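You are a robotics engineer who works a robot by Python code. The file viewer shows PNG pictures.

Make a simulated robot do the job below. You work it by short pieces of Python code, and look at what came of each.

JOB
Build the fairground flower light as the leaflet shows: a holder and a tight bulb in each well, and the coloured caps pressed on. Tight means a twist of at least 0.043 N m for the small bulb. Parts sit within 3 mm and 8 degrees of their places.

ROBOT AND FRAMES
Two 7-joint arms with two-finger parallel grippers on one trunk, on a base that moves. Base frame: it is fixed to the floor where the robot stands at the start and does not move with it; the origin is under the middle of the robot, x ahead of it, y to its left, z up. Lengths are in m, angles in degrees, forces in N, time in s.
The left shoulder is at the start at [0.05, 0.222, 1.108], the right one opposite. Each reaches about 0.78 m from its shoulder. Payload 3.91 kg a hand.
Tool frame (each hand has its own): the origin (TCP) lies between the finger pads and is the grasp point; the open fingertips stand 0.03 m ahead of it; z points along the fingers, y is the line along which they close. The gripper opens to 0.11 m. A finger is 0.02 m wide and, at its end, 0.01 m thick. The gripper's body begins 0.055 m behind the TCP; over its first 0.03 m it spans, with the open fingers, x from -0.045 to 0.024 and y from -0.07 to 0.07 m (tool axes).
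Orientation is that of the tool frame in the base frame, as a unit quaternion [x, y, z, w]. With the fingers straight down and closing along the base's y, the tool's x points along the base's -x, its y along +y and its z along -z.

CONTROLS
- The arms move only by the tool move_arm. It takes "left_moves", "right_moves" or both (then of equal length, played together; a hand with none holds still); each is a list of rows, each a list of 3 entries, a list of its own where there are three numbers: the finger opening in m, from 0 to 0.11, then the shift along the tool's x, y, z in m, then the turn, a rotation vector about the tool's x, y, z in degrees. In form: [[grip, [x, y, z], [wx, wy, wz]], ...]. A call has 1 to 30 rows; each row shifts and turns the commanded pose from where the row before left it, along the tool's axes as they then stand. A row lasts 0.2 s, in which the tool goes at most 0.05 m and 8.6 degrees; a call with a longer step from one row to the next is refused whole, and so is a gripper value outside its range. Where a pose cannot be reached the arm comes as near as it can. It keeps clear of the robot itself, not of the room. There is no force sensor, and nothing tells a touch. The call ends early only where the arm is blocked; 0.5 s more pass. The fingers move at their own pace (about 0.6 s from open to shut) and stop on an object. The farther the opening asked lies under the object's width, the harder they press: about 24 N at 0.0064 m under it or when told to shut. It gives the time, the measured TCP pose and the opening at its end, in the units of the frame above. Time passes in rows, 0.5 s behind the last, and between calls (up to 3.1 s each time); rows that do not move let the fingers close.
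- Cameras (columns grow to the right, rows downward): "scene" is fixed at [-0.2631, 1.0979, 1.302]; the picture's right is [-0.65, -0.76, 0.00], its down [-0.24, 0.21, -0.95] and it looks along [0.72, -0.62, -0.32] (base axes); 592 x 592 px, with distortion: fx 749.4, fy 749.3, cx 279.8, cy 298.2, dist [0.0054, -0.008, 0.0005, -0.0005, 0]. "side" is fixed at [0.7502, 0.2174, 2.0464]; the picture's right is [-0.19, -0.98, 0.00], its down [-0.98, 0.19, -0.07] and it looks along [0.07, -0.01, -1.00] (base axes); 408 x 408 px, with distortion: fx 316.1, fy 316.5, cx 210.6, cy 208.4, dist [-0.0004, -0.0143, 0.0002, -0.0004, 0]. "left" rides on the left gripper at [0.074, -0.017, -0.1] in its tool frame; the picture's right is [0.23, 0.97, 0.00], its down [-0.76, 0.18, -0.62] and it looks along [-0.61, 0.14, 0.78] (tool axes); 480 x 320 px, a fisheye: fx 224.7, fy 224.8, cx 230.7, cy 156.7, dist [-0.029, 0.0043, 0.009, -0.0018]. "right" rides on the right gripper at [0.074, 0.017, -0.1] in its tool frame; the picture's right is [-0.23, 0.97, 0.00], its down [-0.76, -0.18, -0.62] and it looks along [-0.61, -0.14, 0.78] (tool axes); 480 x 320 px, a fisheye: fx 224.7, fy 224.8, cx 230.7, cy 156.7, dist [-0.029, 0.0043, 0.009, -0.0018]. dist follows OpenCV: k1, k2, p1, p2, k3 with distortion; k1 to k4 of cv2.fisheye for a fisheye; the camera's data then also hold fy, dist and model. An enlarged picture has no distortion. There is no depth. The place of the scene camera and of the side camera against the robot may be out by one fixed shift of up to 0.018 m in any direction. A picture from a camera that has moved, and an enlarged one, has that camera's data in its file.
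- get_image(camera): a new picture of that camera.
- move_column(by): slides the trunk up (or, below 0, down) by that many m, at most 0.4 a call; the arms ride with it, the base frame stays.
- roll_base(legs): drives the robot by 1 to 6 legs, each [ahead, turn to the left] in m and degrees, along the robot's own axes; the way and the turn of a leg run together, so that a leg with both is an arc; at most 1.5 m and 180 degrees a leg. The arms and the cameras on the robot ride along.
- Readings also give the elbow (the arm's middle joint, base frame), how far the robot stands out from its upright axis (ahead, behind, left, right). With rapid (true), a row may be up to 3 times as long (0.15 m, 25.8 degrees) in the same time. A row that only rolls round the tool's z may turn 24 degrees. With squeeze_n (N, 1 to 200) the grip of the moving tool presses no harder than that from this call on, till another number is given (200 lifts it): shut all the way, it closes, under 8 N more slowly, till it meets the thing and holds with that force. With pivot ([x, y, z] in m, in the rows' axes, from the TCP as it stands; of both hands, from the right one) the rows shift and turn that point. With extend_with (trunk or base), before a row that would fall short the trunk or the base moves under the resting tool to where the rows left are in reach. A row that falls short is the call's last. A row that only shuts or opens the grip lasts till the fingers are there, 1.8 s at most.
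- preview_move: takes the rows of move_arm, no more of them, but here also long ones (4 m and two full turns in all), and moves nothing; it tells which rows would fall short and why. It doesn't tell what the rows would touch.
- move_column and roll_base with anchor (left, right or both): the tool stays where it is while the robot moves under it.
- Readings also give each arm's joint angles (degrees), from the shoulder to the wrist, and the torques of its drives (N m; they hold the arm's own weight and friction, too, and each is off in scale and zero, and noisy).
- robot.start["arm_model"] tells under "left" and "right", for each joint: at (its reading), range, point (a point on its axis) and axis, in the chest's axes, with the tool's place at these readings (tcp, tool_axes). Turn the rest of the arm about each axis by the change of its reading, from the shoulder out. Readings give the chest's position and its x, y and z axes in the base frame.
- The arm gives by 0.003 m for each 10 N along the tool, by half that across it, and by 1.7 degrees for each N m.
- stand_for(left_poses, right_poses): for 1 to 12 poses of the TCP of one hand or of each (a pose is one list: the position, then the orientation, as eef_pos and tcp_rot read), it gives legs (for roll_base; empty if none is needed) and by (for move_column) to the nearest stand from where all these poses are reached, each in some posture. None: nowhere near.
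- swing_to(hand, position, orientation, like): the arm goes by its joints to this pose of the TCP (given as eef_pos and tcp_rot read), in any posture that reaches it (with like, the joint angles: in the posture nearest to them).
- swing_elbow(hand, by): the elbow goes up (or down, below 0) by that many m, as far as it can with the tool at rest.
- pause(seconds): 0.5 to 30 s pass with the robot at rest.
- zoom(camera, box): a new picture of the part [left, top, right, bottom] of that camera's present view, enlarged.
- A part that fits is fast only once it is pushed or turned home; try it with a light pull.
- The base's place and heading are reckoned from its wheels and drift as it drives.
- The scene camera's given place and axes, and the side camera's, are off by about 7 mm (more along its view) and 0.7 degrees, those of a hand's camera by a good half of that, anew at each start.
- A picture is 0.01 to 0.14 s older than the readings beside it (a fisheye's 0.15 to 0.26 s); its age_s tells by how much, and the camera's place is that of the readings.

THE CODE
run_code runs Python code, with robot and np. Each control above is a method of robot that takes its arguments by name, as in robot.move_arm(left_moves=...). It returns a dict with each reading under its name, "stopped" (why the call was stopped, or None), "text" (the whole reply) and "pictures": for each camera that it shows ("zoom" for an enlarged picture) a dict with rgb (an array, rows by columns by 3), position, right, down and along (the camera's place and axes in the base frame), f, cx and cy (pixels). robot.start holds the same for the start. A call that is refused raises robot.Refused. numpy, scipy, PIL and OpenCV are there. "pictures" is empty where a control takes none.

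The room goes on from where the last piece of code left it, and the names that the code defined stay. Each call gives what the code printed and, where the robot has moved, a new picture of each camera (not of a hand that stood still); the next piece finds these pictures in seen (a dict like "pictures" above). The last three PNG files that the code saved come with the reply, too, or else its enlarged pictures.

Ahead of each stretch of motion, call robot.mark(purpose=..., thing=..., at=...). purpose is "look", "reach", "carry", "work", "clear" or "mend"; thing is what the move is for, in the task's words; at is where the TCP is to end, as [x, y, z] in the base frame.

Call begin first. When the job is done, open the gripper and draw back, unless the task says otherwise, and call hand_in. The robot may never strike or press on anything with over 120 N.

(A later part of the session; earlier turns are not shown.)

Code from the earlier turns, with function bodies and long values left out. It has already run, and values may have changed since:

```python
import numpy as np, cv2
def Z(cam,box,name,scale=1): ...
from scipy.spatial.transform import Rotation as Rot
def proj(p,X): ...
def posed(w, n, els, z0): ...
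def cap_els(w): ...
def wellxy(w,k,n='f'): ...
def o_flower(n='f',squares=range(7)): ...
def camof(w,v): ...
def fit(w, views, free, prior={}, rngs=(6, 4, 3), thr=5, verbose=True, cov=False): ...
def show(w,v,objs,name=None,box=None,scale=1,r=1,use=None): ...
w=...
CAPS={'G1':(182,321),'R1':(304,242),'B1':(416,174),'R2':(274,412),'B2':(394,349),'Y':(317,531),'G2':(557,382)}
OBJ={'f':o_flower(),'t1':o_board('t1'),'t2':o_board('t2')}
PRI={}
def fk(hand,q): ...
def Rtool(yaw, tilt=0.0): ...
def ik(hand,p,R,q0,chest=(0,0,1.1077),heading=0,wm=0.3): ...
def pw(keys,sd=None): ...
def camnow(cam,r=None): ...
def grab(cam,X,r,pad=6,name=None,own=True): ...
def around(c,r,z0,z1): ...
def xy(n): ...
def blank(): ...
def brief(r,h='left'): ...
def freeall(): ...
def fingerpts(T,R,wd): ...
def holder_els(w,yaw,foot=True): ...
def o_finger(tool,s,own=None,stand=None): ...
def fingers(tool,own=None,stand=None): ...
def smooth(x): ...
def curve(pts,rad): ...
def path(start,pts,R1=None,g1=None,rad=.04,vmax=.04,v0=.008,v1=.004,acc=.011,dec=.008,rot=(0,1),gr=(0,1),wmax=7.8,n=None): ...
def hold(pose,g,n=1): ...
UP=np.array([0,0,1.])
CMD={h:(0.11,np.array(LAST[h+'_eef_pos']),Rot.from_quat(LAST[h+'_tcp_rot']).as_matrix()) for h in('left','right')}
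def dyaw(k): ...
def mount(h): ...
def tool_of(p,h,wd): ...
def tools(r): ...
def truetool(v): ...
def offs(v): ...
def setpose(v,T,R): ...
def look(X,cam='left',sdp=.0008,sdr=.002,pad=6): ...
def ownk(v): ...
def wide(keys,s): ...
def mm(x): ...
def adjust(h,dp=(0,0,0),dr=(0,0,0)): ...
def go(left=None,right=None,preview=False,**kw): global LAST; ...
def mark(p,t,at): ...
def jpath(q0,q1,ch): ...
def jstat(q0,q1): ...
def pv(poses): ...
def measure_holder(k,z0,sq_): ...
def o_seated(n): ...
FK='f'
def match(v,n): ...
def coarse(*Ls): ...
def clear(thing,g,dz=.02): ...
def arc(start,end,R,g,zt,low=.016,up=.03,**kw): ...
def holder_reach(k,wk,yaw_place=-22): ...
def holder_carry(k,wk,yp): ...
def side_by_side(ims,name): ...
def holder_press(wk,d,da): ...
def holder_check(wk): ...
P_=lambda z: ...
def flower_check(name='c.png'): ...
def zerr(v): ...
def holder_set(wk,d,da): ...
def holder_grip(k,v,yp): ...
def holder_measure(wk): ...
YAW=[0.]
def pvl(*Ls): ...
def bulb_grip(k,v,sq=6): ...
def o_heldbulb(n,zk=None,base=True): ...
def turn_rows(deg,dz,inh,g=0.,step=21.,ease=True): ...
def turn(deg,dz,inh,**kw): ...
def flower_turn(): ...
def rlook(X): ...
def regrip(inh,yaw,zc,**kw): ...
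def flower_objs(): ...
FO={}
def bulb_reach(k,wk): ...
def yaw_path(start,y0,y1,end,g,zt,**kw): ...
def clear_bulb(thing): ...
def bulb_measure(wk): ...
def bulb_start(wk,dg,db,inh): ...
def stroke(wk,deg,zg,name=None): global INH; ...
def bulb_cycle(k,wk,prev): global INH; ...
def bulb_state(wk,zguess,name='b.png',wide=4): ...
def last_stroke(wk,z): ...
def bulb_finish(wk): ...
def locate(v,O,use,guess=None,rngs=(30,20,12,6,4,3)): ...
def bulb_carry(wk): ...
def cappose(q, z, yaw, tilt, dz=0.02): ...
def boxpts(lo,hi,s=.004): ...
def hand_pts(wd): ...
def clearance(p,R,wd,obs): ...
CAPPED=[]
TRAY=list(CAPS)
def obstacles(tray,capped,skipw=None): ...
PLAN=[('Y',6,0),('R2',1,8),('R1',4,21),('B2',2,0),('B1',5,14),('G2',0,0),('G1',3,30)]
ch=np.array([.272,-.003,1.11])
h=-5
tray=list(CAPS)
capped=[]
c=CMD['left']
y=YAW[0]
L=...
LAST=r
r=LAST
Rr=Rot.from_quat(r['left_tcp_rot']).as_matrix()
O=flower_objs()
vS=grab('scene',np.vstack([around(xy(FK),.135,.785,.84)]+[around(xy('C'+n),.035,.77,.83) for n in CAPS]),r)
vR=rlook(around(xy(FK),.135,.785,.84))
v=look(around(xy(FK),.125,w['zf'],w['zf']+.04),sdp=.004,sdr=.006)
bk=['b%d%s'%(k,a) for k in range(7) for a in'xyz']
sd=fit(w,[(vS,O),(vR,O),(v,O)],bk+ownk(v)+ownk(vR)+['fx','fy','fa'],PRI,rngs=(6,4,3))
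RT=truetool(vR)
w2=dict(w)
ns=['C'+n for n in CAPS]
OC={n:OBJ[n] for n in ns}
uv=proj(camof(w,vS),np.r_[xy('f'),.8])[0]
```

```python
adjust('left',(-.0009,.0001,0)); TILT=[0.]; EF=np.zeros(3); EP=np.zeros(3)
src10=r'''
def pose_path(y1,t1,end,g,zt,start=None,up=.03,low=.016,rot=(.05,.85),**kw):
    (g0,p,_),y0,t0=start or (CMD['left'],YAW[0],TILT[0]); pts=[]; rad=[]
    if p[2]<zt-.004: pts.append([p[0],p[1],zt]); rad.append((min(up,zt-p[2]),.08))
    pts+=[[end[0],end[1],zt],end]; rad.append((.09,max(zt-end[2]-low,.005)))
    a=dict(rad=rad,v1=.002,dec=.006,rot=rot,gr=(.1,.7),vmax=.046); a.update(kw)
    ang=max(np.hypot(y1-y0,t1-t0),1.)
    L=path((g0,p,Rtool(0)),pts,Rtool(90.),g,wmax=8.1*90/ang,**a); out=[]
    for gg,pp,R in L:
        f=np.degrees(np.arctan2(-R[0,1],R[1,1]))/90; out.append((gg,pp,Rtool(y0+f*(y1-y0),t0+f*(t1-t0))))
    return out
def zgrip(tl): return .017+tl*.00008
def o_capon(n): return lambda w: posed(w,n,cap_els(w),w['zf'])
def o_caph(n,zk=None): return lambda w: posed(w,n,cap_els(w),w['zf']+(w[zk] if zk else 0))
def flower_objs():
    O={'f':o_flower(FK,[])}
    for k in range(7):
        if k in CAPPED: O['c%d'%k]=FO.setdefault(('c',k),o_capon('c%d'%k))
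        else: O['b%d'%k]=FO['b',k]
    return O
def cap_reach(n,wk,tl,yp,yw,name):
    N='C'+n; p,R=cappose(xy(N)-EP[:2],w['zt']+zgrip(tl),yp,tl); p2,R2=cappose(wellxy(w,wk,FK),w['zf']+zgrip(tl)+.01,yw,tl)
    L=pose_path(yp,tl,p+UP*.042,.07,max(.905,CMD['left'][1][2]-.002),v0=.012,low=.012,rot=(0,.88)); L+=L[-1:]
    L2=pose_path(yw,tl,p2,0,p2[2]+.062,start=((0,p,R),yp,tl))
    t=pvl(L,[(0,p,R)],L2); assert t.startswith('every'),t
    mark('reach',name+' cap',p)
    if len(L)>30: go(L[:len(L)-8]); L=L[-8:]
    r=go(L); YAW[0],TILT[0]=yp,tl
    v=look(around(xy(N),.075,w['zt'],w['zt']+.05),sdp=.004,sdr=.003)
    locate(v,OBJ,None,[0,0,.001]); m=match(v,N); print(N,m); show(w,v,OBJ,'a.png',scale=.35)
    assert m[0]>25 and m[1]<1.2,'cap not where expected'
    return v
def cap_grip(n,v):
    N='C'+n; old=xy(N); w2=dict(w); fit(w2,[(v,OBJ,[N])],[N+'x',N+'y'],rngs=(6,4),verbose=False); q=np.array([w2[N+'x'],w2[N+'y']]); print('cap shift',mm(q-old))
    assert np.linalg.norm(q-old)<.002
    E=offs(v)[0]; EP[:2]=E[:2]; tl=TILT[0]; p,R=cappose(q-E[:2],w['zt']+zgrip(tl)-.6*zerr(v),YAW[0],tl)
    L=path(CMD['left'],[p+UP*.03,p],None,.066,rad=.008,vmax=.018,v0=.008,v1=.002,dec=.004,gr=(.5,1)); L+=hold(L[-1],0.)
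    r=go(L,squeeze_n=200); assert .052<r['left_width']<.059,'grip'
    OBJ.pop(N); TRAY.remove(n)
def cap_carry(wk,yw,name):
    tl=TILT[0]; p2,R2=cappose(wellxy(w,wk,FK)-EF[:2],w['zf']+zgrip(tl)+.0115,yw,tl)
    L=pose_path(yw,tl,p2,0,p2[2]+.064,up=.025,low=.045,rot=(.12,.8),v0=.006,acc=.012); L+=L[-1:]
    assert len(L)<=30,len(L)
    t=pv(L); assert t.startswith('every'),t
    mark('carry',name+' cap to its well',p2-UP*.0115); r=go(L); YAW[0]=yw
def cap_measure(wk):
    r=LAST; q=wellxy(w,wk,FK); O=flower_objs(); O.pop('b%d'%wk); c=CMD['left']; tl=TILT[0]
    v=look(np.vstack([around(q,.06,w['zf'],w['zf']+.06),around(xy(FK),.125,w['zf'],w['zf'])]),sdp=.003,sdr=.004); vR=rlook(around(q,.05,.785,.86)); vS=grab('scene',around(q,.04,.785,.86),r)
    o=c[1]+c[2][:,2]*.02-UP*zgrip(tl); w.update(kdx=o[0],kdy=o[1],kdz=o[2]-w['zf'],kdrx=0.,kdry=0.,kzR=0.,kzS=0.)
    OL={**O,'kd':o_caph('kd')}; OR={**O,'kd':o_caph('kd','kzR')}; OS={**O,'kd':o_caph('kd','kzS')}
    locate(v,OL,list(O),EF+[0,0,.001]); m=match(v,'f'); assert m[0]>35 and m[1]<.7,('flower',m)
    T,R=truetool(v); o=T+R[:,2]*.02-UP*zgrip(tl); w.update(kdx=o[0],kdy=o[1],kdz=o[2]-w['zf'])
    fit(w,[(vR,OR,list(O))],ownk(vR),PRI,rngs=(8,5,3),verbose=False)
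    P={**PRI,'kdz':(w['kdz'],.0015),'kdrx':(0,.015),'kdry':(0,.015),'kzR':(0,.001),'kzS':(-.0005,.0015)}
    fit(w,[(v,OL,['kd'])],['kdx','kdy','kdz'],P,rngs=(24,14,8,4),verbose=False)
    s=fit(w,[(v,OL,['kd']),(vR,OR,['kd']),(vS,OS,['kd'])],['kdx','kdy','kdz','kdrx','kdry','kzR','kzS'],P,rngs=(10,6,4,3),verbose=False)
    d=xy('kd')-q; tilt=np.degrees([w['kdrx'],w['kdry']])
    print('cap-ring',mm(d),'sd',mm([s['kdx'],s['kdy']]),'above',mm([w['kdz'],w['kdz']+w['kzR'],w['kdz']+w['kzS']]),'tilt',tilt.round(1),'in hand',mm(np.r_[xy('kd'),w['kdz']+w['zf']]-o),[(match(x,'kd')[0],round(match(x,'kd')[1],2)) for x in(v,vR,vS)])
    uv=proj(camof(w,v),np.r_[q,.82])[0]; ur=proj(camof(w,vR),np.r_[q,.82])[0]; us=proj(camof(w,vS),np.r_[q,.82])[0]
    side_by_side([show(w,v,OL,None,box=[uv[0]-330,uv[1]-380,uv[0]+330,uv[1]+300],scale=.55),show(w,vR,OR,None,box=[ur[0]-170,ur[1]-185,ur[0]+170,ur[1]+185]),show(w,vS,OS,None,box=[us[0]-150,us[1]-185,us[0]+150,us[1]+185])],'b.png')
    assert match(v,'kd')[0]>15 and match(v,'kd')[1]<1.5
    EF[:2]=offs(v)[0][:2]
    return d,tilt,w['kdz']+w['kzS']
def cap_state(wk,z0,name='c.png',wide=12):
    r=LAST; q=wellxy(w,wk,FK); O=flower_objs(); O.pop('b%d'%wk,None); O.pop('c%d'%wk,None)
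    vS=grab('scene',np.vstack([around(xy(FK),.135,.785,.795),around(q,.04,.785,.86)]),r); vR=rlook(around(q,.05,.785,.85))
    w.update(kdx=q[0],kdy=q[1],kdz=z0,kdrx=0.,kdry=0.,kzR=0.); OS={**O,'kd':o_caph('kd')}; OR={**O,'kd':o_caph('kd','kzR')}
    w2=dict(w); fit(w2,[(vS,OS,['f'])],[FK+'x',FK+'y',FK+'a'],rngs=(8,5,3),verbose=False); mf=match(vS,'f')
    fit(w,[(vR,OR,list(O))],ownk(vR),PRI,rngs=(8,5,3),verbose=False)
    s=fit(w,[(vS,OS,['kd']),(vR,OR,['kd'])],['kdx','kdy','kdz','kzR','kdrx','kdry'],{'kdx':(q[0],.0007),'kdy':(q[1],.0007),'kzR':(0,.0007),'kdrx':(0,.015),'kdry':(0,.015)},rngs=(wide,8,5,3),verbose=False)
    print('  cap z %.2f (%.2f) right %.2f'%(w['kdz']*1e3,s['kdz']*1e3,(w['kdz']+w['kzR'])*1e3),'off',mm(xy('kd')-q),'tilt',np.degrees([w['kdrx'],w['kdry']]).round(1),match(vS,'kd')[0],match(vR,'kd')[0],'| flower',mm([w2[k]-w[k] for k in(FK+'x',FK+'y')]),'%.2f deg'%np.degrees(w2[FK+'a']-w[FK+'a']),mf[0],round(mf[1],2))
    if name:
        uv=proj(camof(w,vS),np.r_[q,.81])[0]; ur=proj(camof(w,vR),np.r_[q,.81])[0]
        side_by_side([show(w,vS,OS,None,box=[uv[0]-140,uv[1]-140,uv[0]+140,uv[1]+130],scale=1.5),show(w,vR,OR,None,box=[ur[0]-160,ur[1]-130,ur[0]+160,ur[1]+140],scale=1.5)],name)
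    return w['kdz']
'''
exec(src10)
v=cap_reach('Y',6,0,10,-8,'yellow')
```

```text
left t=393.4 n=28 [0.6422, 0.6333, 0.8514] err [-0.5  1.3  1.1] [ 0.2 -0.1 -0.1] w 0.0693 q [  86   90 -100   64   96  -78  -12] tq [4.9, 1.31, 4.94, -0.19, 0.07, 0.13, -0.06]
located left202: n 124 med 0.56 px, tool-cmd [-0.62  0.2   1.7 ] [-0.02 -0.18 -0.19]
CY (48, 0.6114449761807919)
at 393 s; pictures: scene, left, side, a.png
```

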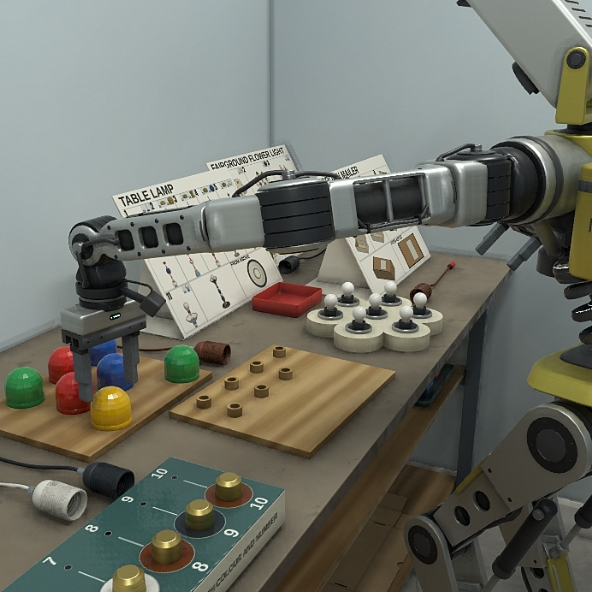

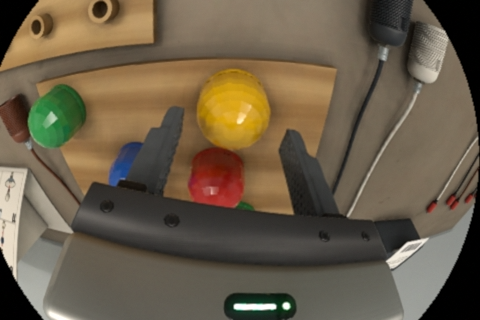

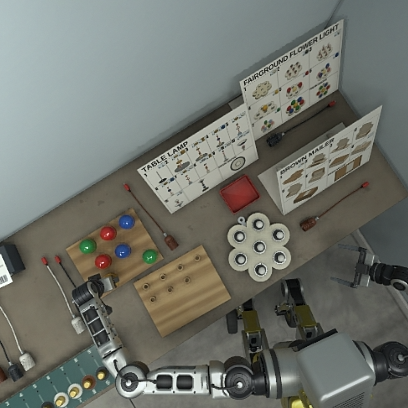

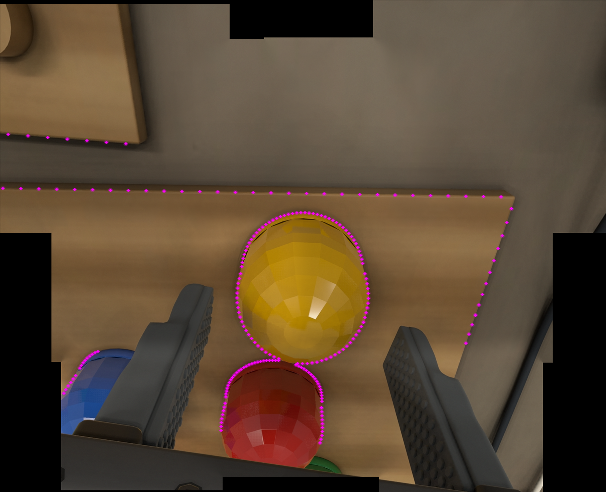

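```python
import inspect
import dis, io
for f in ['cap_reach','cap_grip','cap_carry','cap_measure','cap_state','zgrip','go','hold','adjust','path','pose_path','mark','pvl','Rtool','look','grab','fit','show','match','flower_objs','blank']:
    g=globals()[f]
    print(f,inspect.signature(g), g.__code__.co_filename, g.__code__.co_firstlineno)
def short(f):
    out=[]
    for i in dis.get_instructions(f):
        if i.opname in('RESUME','PUSH_NULL','PRECALL','CACHE','COPY_FREE_VARS','MAKE_CELL'): continue
        if i.starts_line: out.append('\n')
        a=i.argrepr.replace('NULL + ','').replace('NULL|self + ','')
        if i.opname.startswith('LOAD'): out.append(a if i.opname not in('LOAD_ATTR','LOAD_METHOD') else '.'+a)
        elif i.opname.startswith('STORE'): out.append('->'+(a or '[]'))
        elif i.opname=='BINARY_OP': out.append('('+a+')')
        elif i.opname=='BINARY_SUBSCR': out.append('[]')
        elif i.opname=='CALL': out.append('CALL%d'%i.arg)
        else: out.append(i.opname.lower()+(':'+str(a or i.arg) if i.arg is not None else ''))
    return ' '.join(out)
for f in ['cap_grip','cap_carry','cap_measure','cap_state','cap_reach']:
    print('=====',f); print(short(globals()[f]))
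```

```text
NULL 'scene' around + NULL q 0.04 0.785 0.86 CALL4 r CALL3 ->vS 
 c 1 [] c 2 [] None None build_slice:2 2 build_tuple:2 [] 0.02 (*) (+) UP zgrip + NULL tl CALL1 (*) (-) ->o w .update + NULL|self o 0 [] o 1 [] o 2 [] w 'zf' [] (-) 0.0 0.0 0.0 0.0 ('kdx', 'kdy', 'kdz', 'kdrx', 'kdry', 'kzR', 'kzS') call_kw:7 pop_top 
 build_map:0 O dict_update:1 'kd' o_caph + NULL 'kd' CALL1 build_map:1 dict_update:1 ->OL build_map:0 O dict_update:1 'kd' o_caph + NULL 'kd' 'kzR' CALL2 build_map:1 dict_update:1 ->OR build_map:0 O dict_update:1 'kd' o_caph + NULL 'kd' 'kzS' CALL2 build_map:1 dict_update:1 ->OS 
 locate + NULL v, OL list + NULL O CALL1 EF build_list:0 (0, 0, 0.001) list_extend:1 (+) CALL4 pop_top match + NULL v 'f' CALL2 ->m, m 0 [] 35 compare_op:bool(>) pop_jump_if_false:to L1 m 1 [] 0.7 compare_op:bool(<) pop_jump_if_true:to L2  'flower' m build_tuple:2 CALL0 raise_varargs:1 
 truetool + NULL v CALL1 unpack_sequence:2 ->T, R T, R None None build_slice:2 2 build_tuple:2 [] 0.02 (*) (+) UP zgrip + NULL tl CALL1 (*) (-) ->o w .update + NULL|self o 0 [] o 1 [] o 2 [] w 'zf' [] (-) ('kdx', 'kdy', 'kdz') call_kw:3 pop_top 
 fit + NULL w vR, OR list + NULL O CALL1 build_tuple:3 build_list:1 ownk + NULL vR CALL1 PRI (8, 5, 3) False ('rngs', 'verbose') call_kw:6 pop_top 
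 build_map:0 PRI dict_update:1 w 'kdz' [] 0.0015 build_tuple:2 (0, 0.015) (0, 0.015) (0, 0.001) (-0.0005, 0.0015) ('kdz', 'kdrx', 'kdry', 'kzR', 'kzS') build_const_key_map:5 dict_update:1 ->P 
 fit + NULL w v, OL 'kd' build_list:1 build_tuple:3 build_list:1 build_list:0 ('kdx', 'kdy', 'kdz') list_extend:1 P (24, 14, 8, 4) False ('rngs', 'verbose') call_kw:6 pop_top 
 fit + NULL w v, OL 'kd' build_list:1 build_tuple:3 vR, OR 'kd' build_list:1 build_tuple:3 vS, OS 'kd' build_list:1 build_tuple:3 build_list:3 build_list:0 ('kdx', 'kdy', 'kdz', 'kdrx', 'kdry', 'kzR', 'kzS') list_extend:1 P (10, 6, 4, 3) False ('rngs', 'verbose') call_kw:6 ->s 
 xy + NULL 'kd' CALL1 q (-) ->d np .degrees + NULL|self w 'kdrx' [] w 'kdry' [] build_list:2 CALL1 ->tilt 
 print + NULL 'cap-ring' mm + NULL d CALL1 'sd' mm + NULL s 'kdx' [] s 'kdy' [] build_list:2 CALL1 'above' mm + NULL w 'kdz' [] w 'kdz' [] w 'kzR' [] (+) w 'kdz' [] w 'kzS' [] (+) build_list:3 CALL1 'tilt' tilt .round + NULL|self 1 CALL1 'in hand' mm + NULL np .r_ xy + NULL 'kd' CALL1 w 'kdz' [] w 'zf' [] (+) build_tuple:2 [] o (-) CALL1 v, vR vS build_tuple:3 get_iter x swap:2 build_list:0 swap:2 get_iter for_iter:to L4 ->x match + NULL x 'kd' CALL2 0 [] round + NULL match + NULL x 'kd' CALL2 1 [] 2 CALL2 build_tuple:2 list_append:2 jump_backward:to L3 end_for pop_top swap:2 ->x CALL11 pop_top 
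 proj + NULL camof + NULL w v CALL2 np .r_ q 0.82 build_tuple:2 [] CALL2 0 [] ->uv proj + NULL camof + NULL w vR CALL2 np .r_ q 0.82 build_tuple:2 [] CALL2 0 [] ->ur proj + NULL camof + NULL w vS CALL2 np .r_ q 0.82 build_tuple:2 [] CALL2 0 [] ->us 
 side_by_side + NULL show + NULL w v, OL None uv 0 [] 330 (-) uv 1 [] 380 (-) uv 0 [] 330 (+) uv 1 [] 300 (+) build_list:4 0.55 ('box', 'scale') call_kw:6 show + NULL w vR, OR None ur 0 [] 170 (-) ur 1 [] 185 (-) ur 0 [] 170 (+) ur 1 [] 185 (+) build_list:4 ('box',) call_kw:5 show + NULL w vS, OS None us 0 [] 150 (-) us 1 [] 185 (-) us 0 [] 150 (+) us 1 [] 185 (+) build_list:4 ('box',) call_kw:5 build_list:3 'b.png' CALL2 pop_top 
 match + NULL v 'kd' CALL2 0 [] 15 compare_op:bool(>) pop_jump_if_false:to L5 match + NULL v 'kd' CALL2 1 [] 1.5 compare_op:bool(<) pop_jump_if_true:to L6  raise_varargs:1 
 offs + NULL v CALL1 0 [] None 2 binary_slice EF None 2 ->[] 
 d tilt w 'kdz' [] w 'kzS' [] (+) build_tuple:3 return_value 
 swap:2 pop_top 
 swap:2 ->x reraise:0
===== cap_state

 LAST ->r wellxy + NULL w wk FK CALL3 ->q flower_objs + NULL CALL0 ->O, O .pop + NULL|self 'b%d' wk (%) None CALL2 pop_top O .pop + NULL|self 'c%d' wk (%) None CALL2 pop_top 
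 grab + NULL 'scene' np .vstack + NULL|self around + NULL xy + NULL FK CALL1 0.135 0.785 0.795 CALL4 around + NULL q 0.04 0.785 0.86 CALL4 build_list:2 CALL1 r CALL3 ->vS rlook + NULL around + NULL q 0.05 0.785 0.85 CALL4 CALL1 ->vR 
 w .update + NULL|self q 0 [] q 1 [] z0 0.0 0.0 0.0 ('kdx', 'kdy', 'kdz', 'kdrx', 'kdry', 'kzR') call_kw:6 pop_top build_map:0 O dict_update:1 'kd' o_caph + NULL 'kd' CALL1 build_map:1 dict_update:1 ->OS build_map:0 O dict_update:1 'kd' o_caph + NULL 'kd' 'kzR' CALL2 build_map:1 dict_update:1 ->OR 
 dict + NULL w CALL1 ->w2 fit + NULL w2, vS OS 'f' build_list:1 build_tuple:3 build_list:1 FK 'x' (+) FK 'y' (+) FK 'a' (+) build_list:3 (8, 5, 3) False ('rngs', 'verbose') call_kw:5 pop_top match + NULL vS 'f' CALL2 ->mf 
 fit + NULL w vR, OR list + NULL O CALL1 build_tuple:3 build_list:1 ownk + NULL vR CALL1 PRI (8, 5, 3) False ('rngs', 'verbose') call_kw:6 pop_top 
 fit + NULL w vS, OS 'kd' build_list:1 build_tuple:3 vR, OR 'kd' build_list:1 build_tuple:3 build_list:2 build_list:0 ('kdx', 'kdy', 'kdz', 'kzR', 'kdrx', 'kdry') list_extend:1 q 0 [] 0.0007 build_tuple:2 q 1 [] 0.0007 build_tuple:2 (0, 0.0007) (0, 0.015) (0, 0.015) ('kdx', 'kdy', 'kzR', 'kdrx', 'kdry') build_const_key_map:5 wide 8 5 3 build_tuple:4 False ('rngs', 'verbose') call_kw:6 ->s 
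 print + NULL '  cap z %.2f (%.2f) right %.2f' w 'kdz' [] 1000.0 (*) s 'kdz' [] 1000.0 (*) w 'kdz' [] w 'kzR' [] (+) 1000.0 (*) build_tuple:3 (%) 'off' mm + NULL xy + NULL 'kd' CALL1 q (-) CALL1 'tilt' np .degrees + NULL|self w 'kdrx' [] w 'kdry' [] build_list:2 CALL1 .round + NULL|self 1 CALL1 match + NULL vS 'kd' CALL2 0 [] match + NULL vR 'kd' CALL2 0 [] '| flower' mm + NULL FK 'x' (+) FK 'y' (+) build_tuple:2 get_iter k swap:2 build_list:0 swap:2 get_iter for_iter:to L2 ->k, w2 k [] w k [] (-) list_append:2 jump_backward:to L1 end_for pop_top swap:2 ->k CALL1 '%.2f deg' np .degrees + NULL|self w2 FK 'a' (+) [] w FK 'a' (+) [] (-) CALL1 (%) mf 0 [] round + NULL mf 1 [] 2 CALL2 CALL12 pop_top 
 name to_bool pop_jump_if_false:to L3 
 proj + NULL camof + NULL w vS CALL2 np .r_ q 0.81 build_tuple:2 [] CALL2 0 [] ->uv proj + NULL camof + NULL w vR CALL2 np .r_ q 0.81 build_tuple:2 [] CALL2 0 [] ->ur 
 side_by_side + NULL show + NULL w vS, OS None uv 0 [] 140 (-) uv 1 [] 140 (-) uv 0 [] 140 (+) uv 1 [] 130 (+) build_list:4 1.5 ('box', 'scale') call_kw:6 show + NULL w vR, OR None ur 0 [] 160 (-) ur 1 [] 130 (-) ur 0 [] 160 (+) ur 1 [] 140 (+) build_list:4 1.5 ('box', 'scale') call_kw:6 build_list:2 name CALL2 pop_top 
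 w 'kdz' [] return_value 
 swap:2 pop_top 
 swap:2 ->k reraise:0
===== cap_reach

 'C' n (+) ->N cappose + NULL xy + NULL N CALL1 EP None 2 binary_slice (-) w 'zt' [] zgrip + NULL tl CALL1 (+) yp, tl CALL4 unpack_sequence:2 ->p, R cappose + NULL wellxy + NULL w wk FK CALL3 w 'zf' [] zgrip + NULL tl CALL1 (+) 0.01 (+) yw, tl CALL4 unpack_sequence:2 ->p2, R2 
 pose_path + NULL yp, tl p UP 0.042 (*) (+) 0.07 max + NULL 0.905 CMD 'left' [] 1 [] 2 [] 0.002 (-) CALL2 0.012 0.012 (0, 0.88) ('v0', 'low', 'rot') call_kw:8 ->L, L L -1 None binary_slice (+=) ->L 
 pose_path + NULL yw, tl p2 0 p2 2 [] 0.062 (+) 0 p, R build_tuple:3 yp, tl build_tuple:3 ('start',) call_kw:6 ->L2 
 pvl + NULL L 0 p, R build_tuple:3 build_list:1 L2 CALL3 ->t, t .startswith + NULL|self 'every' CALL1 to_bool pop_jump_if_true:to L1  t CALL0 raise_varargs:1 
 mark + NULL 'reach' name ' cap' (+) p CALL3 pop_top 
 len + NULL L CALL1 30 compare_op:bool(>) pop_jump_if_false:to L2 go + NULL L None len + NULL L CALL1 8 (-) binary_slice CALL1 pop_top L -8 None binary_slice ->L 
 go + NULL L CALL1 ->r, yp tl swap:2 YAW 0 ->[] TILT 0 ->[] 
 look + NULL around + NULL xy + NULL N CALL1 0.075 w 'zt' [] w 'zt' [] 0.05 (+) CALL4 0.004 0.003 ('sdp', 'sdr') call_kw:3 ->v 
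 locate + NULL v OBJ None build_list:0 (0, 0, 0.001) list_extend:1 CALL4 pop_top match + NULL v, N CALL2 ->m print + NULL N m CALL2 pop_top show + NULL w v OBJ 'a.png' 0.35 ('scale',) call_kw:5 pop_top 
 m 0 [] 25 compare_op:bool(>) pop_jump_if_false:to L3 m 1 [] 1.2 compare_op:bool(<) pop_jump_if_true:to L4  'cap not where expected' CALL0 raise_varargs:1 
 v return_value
at 393 s; pictures: none, as the robot has not moved
```

```python
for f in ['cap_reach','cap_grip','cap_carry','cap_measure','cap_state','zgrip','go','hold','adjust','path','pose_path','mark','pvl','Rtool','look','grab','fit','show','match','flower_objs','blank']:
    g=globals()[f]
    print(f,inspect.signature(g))
for f in ['cap_grip','cap_carry','go','hold','adjust','pose_path','path','zgrip','pvl']:
    print('=====',f); print(short(globals()[f]))
```

```text
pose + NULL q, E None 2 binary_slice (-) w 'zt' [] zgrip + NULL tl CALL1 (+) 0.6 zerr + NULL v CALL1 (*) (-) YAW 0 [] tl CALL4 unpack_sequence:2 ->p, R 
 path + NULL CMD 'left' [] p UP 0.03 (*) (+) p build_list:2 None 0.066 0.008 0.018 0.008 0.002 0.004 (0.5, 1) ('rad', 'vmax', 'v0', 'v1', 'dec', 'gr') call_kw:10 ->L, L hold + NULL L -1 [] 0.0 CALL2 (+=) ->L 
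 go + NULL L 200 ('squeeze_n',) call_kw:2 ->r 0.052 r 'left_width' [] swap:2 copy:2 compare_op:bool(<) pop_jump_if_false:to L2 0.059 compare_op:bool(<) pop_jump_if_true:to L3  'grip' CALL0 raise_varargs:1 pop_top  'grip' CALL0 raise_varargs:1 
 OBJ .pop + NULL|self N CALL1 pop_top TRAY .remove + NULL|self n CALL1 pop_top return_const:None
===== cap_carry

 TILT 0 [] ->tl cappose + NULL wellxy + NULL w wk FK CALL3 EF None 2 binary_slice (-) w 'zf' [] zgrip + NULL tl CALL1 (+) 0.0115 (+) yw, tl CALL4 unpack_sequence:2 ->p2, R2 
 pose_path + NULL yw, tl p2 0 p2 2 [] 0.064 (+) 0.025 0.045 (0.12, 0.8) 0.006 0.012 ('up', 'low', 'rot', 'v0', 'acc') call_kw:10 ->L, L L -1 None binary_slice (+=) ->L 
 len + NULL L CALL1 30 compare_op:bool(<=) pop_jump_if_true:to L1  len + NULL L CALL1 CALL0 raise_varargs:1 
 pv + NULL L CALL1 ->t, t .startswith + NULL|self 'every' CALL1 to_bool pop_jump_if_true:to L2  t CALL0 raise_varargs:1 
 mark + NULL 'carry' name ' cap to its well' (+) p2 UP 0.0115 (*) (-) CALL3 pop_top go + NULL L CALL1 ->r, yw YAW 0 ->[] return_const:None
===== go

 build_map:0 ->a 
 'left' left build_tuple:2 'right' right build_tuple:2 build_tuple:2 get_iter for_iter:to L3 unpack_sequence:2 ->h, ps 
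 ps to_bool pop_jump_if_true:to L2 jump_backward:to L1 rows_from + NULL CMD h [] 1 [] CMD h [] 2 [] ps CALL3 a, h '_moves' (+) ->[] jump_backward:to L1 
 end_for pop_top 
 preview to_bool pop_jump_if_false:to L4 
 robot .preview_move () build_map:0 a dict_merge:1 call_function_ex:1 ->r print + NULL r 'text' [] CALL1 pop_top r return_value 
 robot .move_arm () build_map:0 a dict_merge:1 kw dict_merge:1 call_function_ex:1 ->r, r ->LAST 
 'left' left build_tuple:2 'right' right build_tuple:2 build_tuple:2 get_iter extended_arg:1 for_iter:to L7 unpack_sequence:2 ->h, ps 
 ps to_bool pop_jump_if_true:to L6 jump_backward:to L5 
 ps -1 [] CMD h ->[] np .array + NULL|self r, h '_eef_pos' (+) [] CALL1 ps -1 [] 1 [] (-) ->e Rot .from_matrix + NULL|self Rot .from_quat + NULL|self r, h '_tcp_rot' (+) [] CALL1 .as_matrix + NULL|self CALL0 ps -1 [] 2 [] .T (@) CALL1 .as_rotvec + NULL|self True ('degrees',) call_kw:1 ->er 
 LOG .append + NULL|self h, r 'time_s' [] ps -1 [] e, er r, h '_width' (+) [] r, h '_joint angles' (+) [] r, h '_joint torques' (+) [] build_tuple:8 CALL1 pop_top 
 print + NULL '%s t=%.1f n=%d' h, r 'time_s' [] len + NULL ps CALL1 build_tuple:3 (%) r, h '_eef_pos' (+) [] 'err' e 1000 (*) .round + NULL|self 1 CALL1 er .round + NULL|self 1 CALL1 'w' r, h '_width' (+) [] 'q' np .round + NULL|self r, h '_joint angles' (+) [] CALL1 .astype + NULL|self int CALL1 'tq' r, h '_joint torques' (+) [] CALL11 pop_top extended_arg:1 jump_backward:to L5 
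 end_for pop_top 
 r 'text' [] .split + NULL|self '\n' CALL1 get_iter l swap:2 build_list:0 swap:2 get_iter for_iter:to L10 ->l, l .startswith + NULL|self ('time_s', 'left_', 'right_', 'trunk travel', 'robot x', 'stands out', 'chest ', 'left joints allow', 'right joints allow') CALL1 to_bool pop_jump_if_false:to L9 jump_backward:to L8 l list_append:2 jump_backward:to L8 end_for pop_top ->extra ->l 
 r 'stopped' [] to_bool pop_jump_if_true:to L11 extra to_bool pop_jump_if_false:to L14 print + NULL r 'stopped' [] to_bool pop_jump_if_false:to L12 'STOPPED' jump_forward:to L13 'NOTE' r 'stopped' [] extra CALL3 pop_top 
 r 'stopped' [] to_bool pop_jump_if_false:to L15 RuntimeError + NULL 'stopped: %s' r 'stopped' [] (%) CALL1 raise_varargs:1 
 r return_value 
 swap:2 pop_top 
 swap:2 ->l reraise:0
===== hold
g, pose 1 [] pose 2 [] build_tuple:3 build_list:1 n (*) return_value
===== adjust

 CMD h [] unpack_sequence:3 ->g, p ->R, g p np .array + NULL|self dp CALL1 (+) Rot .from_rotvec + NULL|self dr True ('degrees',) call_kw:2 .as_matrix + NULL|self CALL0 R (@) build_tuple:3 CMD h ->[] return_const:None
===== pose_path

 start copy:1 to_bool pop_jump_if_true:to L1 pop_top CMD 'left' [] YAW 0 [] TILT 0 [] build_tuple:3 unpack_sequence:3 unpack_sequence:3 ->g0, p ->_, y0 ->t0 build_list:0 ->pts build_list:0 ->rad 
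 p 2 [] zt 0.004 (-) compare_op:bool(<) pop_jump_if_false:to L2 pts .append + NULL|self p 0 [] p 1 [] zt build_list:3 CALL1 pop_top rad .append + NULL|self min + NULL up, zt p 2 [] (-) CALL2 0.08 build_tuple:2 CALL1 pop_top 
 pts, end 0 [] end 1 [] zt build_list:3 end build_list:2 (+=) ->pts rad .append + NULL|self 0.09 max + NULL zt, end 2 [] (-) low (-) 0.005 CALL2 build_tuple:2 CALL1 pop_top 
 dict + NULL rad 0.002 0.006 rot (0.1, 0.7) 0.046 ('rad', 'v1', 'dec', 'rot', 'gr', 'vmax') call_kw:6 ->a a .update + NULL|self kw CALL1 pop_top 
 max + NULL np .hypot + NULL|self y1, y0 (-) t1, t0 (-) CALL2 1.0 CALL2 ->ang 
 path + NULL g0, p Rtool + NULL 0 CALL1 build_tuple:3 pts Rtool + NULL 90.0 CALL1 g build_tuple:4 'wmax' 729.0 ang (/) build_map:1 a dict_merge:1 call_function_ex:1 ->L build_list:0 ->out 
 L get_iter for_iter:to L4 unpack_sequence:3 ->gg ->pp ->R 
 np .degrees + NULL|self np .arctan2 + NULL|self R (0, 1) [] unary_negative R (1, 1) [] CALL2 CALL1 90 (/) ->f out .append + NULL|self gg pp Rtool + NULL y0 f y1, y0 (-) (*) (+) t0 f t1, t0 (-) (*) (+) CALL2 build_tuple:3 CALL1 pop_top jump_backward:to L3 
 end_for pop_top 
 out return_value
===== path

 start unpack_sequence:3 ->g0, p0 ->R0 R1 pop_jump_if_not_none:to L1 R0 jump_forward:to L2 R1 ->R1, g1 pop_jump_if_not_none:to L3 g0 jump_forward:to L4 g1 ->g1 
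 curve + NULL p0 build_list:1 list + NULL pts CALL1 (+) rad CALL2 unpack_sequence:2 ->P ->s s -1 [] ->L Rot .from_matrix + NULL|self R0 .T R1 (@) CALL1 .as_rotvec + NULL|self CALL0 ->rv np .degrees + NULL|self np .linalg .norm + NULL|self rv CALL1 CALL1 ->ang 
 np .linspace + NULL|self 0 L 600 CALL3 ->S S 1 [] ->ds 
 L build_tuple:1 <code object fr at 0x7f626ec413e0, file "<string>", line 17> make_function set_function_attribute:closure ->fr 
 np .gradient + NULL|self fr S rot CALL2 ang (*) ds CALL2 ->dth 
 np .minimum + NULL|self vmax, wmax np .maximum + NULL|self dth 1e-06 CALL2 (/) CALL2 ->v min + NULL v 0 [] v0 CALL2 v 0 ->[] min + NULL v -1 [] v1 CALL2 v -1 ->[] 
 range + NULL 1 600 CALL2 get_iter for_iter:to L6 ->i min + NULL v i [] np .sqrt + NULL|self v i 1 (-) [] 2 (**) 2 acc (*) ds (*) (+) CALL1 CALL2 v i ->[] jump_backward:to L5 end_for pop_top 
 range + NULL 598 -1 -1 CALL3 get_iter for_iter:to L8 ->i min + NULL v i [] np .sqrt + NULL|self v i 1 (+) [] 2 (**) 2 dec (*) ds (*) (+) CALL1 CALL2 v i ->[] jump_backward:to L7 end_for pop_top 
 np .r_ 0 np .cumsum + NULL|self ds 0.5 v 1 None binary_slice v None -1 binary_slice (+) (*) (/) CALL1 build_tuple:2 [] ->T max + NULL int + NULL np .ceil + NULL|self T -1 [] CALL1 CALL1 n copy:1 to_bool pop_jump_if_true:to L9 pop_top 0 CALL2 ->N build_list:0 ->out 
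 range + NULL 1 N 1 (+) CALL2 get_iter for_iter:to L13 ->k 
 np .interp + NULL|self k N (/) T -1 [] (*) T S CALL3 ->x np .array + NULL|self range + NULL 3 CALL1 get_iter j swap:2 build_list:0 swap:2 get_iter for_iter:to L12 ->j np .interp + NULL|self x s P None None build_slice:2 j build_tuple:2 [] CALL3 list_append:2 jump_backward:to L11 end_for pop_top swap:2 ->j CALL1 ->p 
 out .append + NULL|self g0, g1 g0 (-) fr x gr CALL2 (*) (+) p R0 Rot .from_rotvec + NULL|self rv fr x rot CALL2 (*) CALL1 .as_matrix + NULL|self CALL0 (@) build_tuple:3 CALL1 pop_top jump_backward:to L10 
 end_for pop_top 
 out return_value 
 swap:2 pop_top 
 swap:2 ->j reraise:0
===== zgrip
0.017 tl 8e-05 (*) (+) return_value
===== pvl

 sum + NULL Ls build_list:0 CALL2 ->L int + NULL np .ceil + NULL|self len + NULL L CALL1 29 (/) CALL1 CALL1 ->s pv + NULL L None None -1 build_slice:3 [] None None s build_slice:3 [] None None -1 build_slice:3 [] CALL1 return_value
at 393 s; pictures: none, as the robot has not moved
```

```python
cap_grip('Y',v); cap_carry(6,-8,'yellow'); d,tilt,zabove=cap_measure(6)
print(d,tilt,zabove)
```

```text
cap shift [-0.02 -0.04]
left t=395.7 n=6 [0.643, 0.6322, 0.8087] err [-0.3  0.4  1.3] [ 0.1 -0.1 -0.1] w 0.057 q [  80   87 -103   61  101  -69  -13] tq [5.59, 2.49, 4.7, -0.82, 0.0, -0.01, -0.03]
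left t=400.8 n=22 [0.6665, 0.038, 0.8379] err [ 1.5  1.3 -0.2] [-0.  -0.2  0.3] w 0.057 q [ 83  29 -97 107  81 -82  77] tq [11.97, -0.38, 5.78, 0.61, 0.11, 0.09, -0.05]
located left203: n 250 med 0.30 px, tool-cmd [-0.18 -0.46 -0.89] [ 0.04 -0.25  0.11]
cap-ring [-0.69 -0.58] sd [0.09 0.09] above [10.27 10.33  9.67] tilt [-0.4  0.6] in hand [-0.6  -0.14 -0.34] [(64, 0.45), (34, 0.45), (19, 1.24)]
[-0.0007 -0.0006] [-0.3703  0.5918] 0.009665703064111374
at 401 s; pictures: scene, left, side, b.png
```

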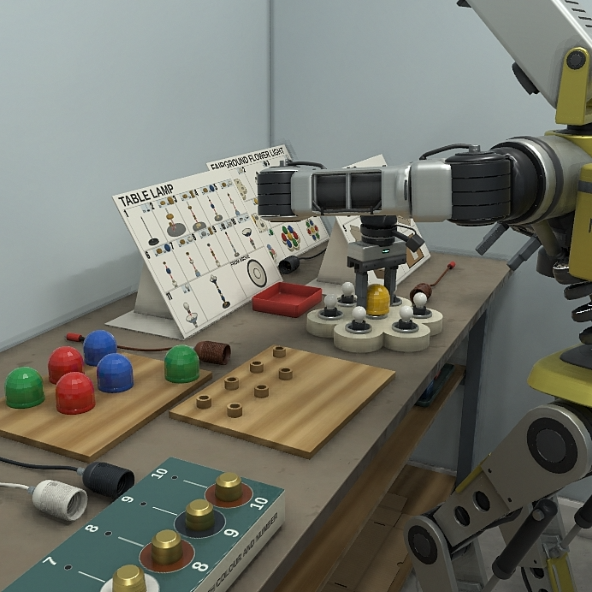

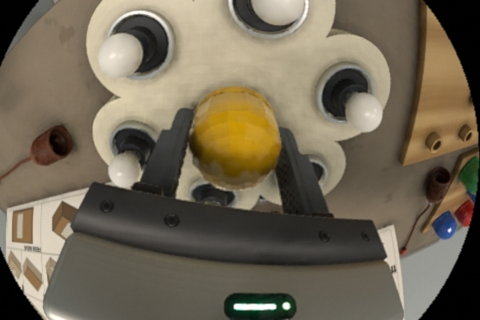

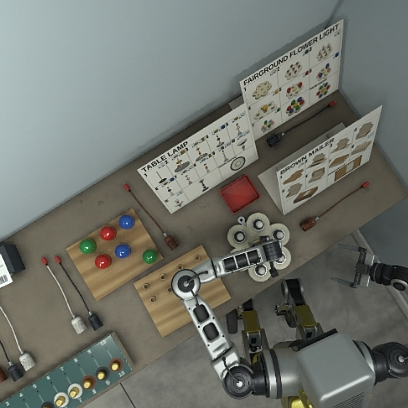

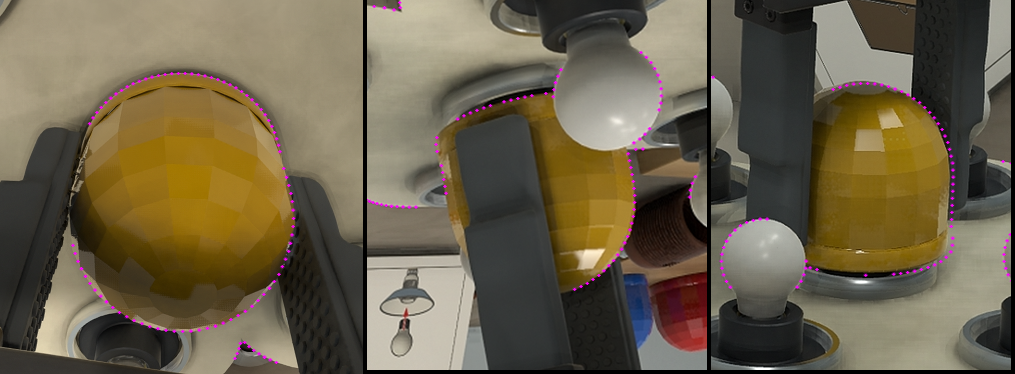

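```python
def cap_press(wk,name,d,zabove,over=.007):
    g,p,R=CMD['left']; c=np.r_[-np.asarray(d),0]
    D=zabove+over
    zs=[.0015,.0040]
    while zs[-1]<D-.0032: zs.append(zs[-1]+.0030)
    zs.append(D)
    L=[(0.,p+c-UP*z,R) for z in zs]; L+=L[-1:]
    mark('work','press the %s cap onto its ring'%name,p+c-UP*zabove)
    r=go(L); return p+c-UP*zabove
pseat=cap_press(6,'yellow',d,.0101)
z=cap_state(6,0.001,name='b.png')
```

```text
left t=402.5 n=8 [0.6654, 0.0378, 0.8267] err [-0.3  0.5  5.7] [-0.  -0.2  0.2] w 0.057 q [ 82  29 -98 107  80 -81  76] tq [8.58, 0.94, 2.68, -0.71, -0.8, 0.27, -0.08]
  cap z -0.09 (0.14) right 0.06 off [-0.15 -0.02] tilt [0.  0.2] 53 39 | flower [ 0.05 -0.03] 0.01 deg 200 0.09
at 403 s; pictures: scene, left, side, b.png
```

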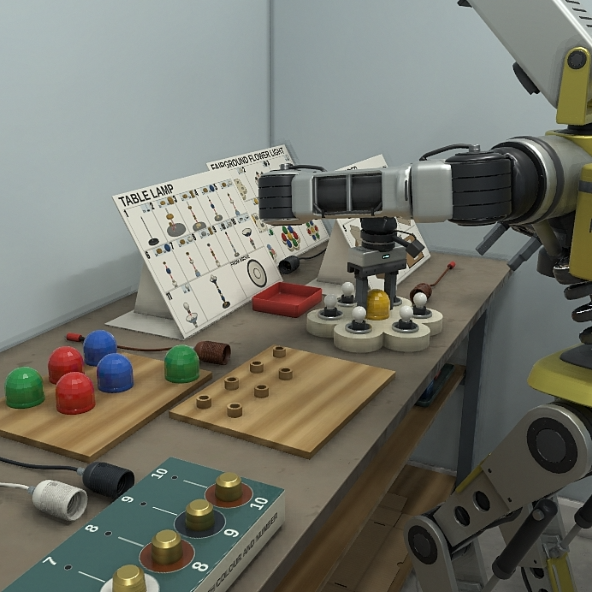

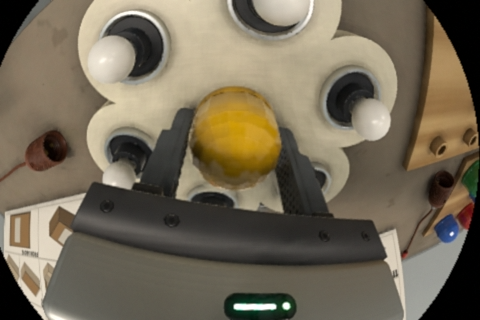

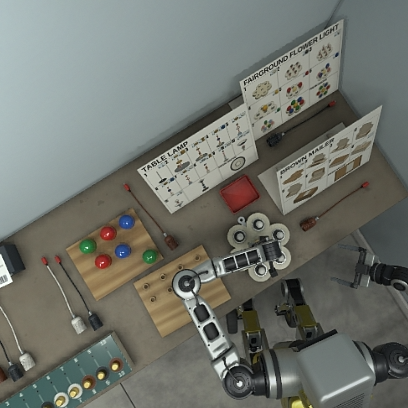

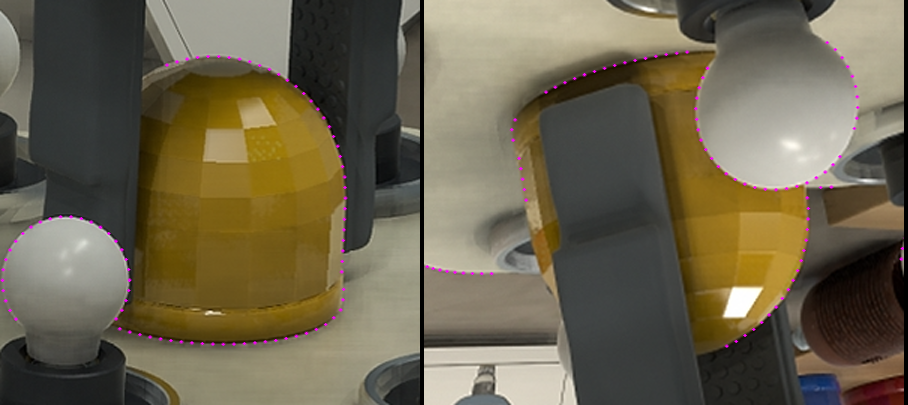

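```python
def cap_pull(wk,name,pseat,sq=2,lift=.004,img='b.png'):
    g,p,R=CMD['left']
    mark('work','try the %s cap with a light pull'%name,pseat+UP*lift)
    go([(0.,(p+pseat)/2,R),(0.,pseat,R)])
    go([(0.,pseat,R),(0.,pseat+UP*lift/2,R),(0.,pseat+UP*lift,R),(0.,pseat+UP*lift,R)],squeeze_n=sq)
    return cap_state(wk,0.001,name=img)
z=cap_pull(6,'yellow',pseat)
```

```text
left t=403.1 n=2 [0.6654, 0.0378, 0.8267] err [-0.3  0.5 -1.3] [-0.  -0.2  0.2] w 0.057 q [ 83  29 -99 107  80 -80  77] tq [13.91, 1.52, 6.42, 0.4, -0.4, -0.57, 0.03]
left t=404.1 n=4 [0.666, 0.0374, 0.8302] err [ 0.3  0.1 -1.8] [-0.  -0.1  0.1] w 0.0581 q [ 83  29 -98 107  81 -81  76] tq [13.87, 1.81, 6.71, 0.81, -0.17, -0.66, -0.05]
  cap z -0.11 (0.14) right 0.09 off [-0.1 -0. ] tilt [0.1 0.2] 56 39 | flower [ 0.04 -0.03] 0.01 deg 199 0.1
at 404 s; pictures: scene, left, side, b.png
```

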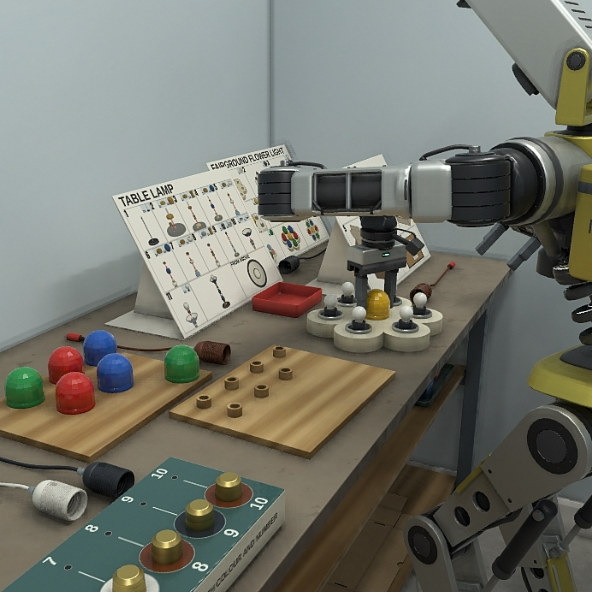

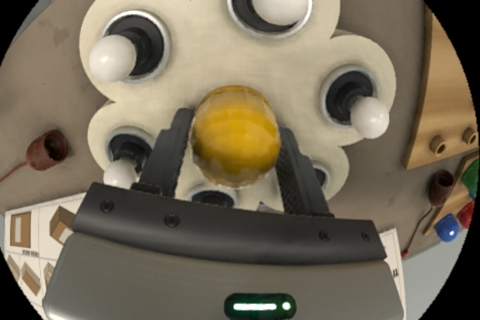

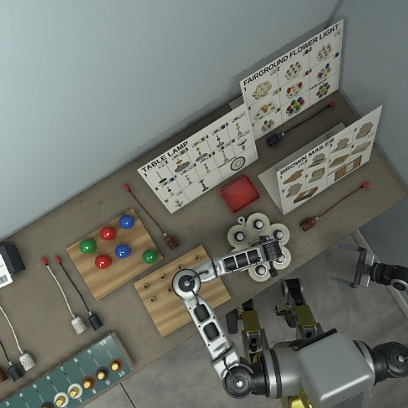

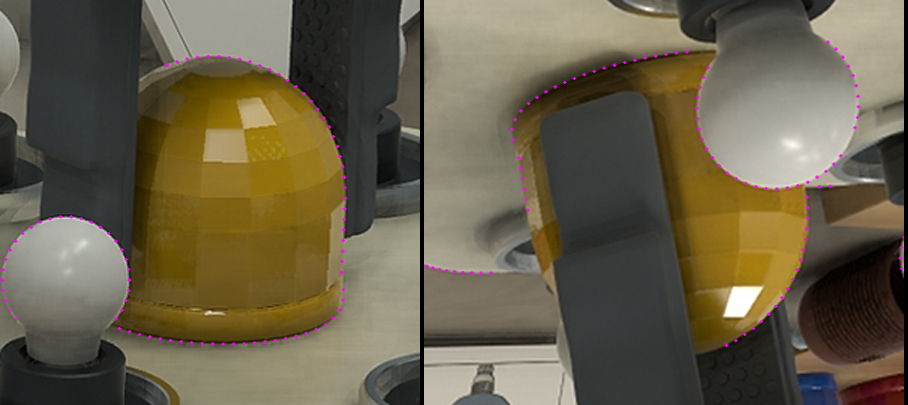

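```python
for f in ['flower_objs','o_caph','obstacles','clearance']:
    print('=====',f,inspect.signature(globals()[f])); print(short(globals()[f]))
print(CAPPED,TRAY,list(OBJ),EF,EP)
```

```text
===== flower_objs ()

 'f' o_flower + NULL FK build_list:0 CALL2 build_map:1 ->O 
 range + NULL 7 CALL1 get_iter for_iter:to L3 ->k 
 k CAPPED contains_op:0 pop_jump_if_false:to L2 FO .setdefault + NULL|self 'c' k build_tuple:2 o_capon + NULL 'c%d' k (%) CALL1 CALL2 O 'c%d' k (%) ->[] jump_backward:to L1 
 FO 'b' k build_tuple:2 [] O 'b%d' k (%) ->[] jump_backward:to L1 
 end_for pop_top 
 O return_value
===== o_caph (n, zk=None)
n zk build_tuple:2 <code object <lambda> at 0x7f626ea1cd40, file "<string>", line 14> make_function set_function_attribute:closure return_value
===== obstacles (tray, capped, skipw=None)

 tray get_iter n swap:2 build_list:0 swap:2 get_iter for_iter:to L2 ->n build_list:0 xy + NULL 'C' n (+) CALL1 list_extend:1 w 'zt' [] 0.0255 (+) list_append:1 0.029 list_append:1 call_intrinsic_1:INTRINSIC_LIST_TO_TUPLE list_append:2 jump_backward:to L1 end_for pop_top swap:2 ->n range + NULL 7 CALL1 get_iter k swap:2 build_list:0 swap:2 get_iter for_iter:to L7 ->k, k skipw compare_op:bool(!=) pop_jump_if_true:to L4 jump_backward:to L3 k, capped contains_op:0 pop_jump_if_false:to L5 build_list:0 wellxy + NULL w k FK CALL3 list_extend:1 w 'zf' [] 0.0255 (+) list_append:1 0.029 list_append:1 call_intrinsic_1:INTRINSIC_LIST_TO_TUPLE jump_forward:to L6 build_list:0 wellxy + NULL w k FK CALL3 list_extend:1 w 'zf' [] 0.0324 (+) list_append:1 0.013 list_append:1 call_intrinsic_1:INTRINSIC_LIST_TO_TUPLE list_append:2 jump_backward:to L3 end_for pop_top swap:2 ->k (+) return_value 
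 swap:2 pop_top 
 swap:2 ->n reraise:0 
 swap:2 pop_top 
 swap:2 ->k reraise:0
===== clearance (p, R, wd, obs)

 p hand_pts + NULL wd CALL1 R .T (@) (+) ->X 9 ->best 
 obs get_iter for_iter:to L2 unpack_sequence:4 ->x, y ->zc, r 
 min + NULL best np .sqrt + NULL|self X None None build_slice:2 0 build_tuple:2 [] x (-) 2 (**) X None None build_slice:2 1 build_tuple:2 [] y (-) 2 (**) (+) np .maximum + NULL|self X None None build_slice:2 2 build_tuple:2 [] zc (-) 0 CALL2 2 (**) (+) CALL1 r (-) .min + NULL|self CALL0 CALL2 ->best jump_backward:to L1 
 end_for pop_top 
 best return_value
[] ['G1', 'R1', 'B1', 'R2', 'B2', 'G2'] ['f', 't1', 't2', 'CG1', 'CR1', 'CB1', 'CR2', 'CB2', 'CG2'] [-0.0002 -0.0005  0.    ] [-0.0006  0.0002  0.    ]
at 404 s; pictures: none, as the robot has not moved
```

```python
print(short(o_capon)); 
for c in o_capon.__code__.co_consts:
    if hasattr(c,'co_code'): print(short(c))
def cap_done(wk,name,wd=.069,ztop=.886):
    q=wellxy(w,wk,FK); w['c%dx'%wk],w['c%dy'%wk],w['c%dz'%wk]=q[0],q[1],0.
    if wk not in CAPPED: CAPPED.append(wk)
    g,p,R=CMD['left']; e=np.r_[p[:2],ztop]
    mark('clear',name+' cap',e)
    L=[(wd,p,R)]+path((wd,p,R),[e],None,wd,v0=.008,v1=.016,vmax=.025,acc=.008)
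    go(L,squeeze_n=200)
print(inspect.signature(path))
g,p,R=CMD['left']
print([mm(x[1]-p) for x in path((.069,p,R),[np.r_[p[:2],.886]],None,.069,v0=.008,v1=.016,vmax=.025,acc=.008)])
```

```text
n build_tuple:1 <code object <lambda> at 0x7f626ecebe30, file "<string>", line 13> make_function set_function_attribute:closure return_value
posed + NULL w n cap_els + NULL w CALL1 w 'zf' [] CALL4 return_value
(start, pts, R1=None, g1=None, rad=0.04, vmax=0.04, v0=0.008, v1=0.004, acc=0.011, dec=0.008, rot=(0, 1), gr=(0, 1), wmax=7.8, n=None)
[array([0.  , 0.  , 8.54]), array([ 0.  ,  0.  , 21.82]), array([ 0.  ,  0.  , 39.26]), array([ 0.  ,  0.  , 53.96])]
at 404 s; pictures: none, as the robot has not moved
```

```python
cap_done(6,'yellow')
v=cap_reach('R2',1,8,65,-30,'red')
```

```text
left t=405.8 n=5 [0.6662, 0.0377, 0.8866] err [0.5 0.4 0.6] [-0.  -0.1 -0. ] w 0.0688 q [ 88  30 -94 109  87 -86  77] tq [12.24, -0.13, 5.81, 0.15, 0.01, -0.01, -0.02]
left t=410.0 n=20 [0.7237, 0.6449, 0.8528] err [ 0.9 -0.   2.1] [-0.1 -0.2  0. ] w 0.0688 q [ 80  75 -93  47  91 -73  42] tq [8.14, 2.87, 4.05, -0.24, -0.12, 0.16, 0.04]
located left210: n 191 med 0.51 px, tool-cmd [-0.27 -0.72  2.85] [-0.12 -0.33 -0.2 ]
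CR2 (66, 0.5974118448793888)
at 410 s; pictures: scene, left, side, a.png
```

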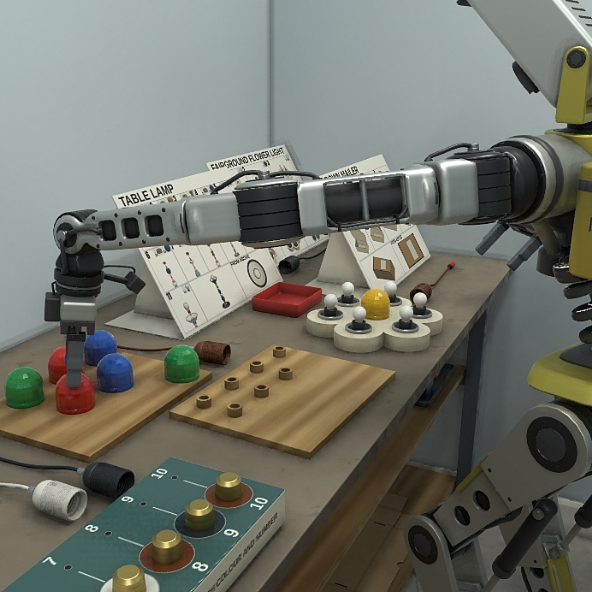

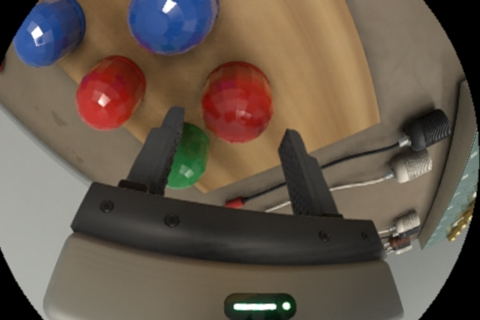

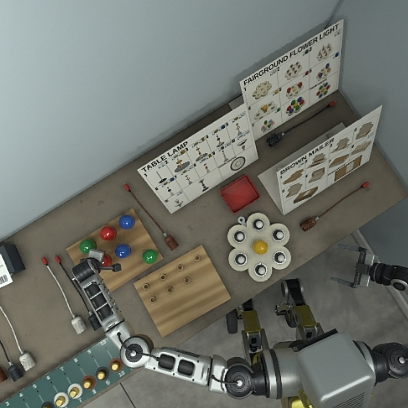

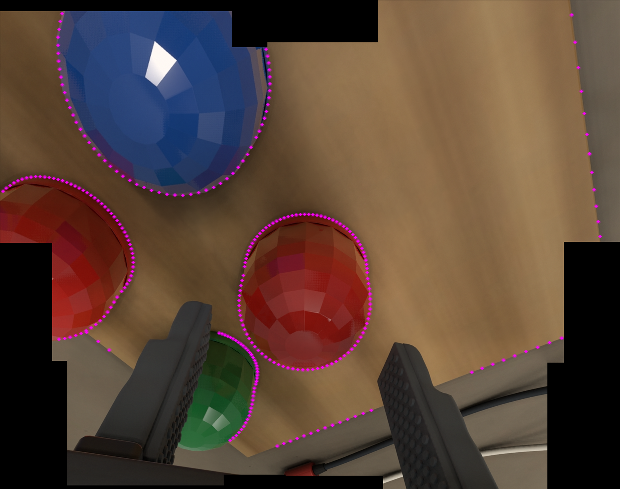

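```python
z=Z('side',[240,50,345,135],'a.png',1.5); print(z['rgb'].shape)
z=Z('side',[220,205,300,285],'b.png',1.0)
z=Z('side',[248,100,288,135],'c.png',1.0)
```

```text
(408, 408, 3)
at 410 s; pictures: a.png, b.png, c.png
```

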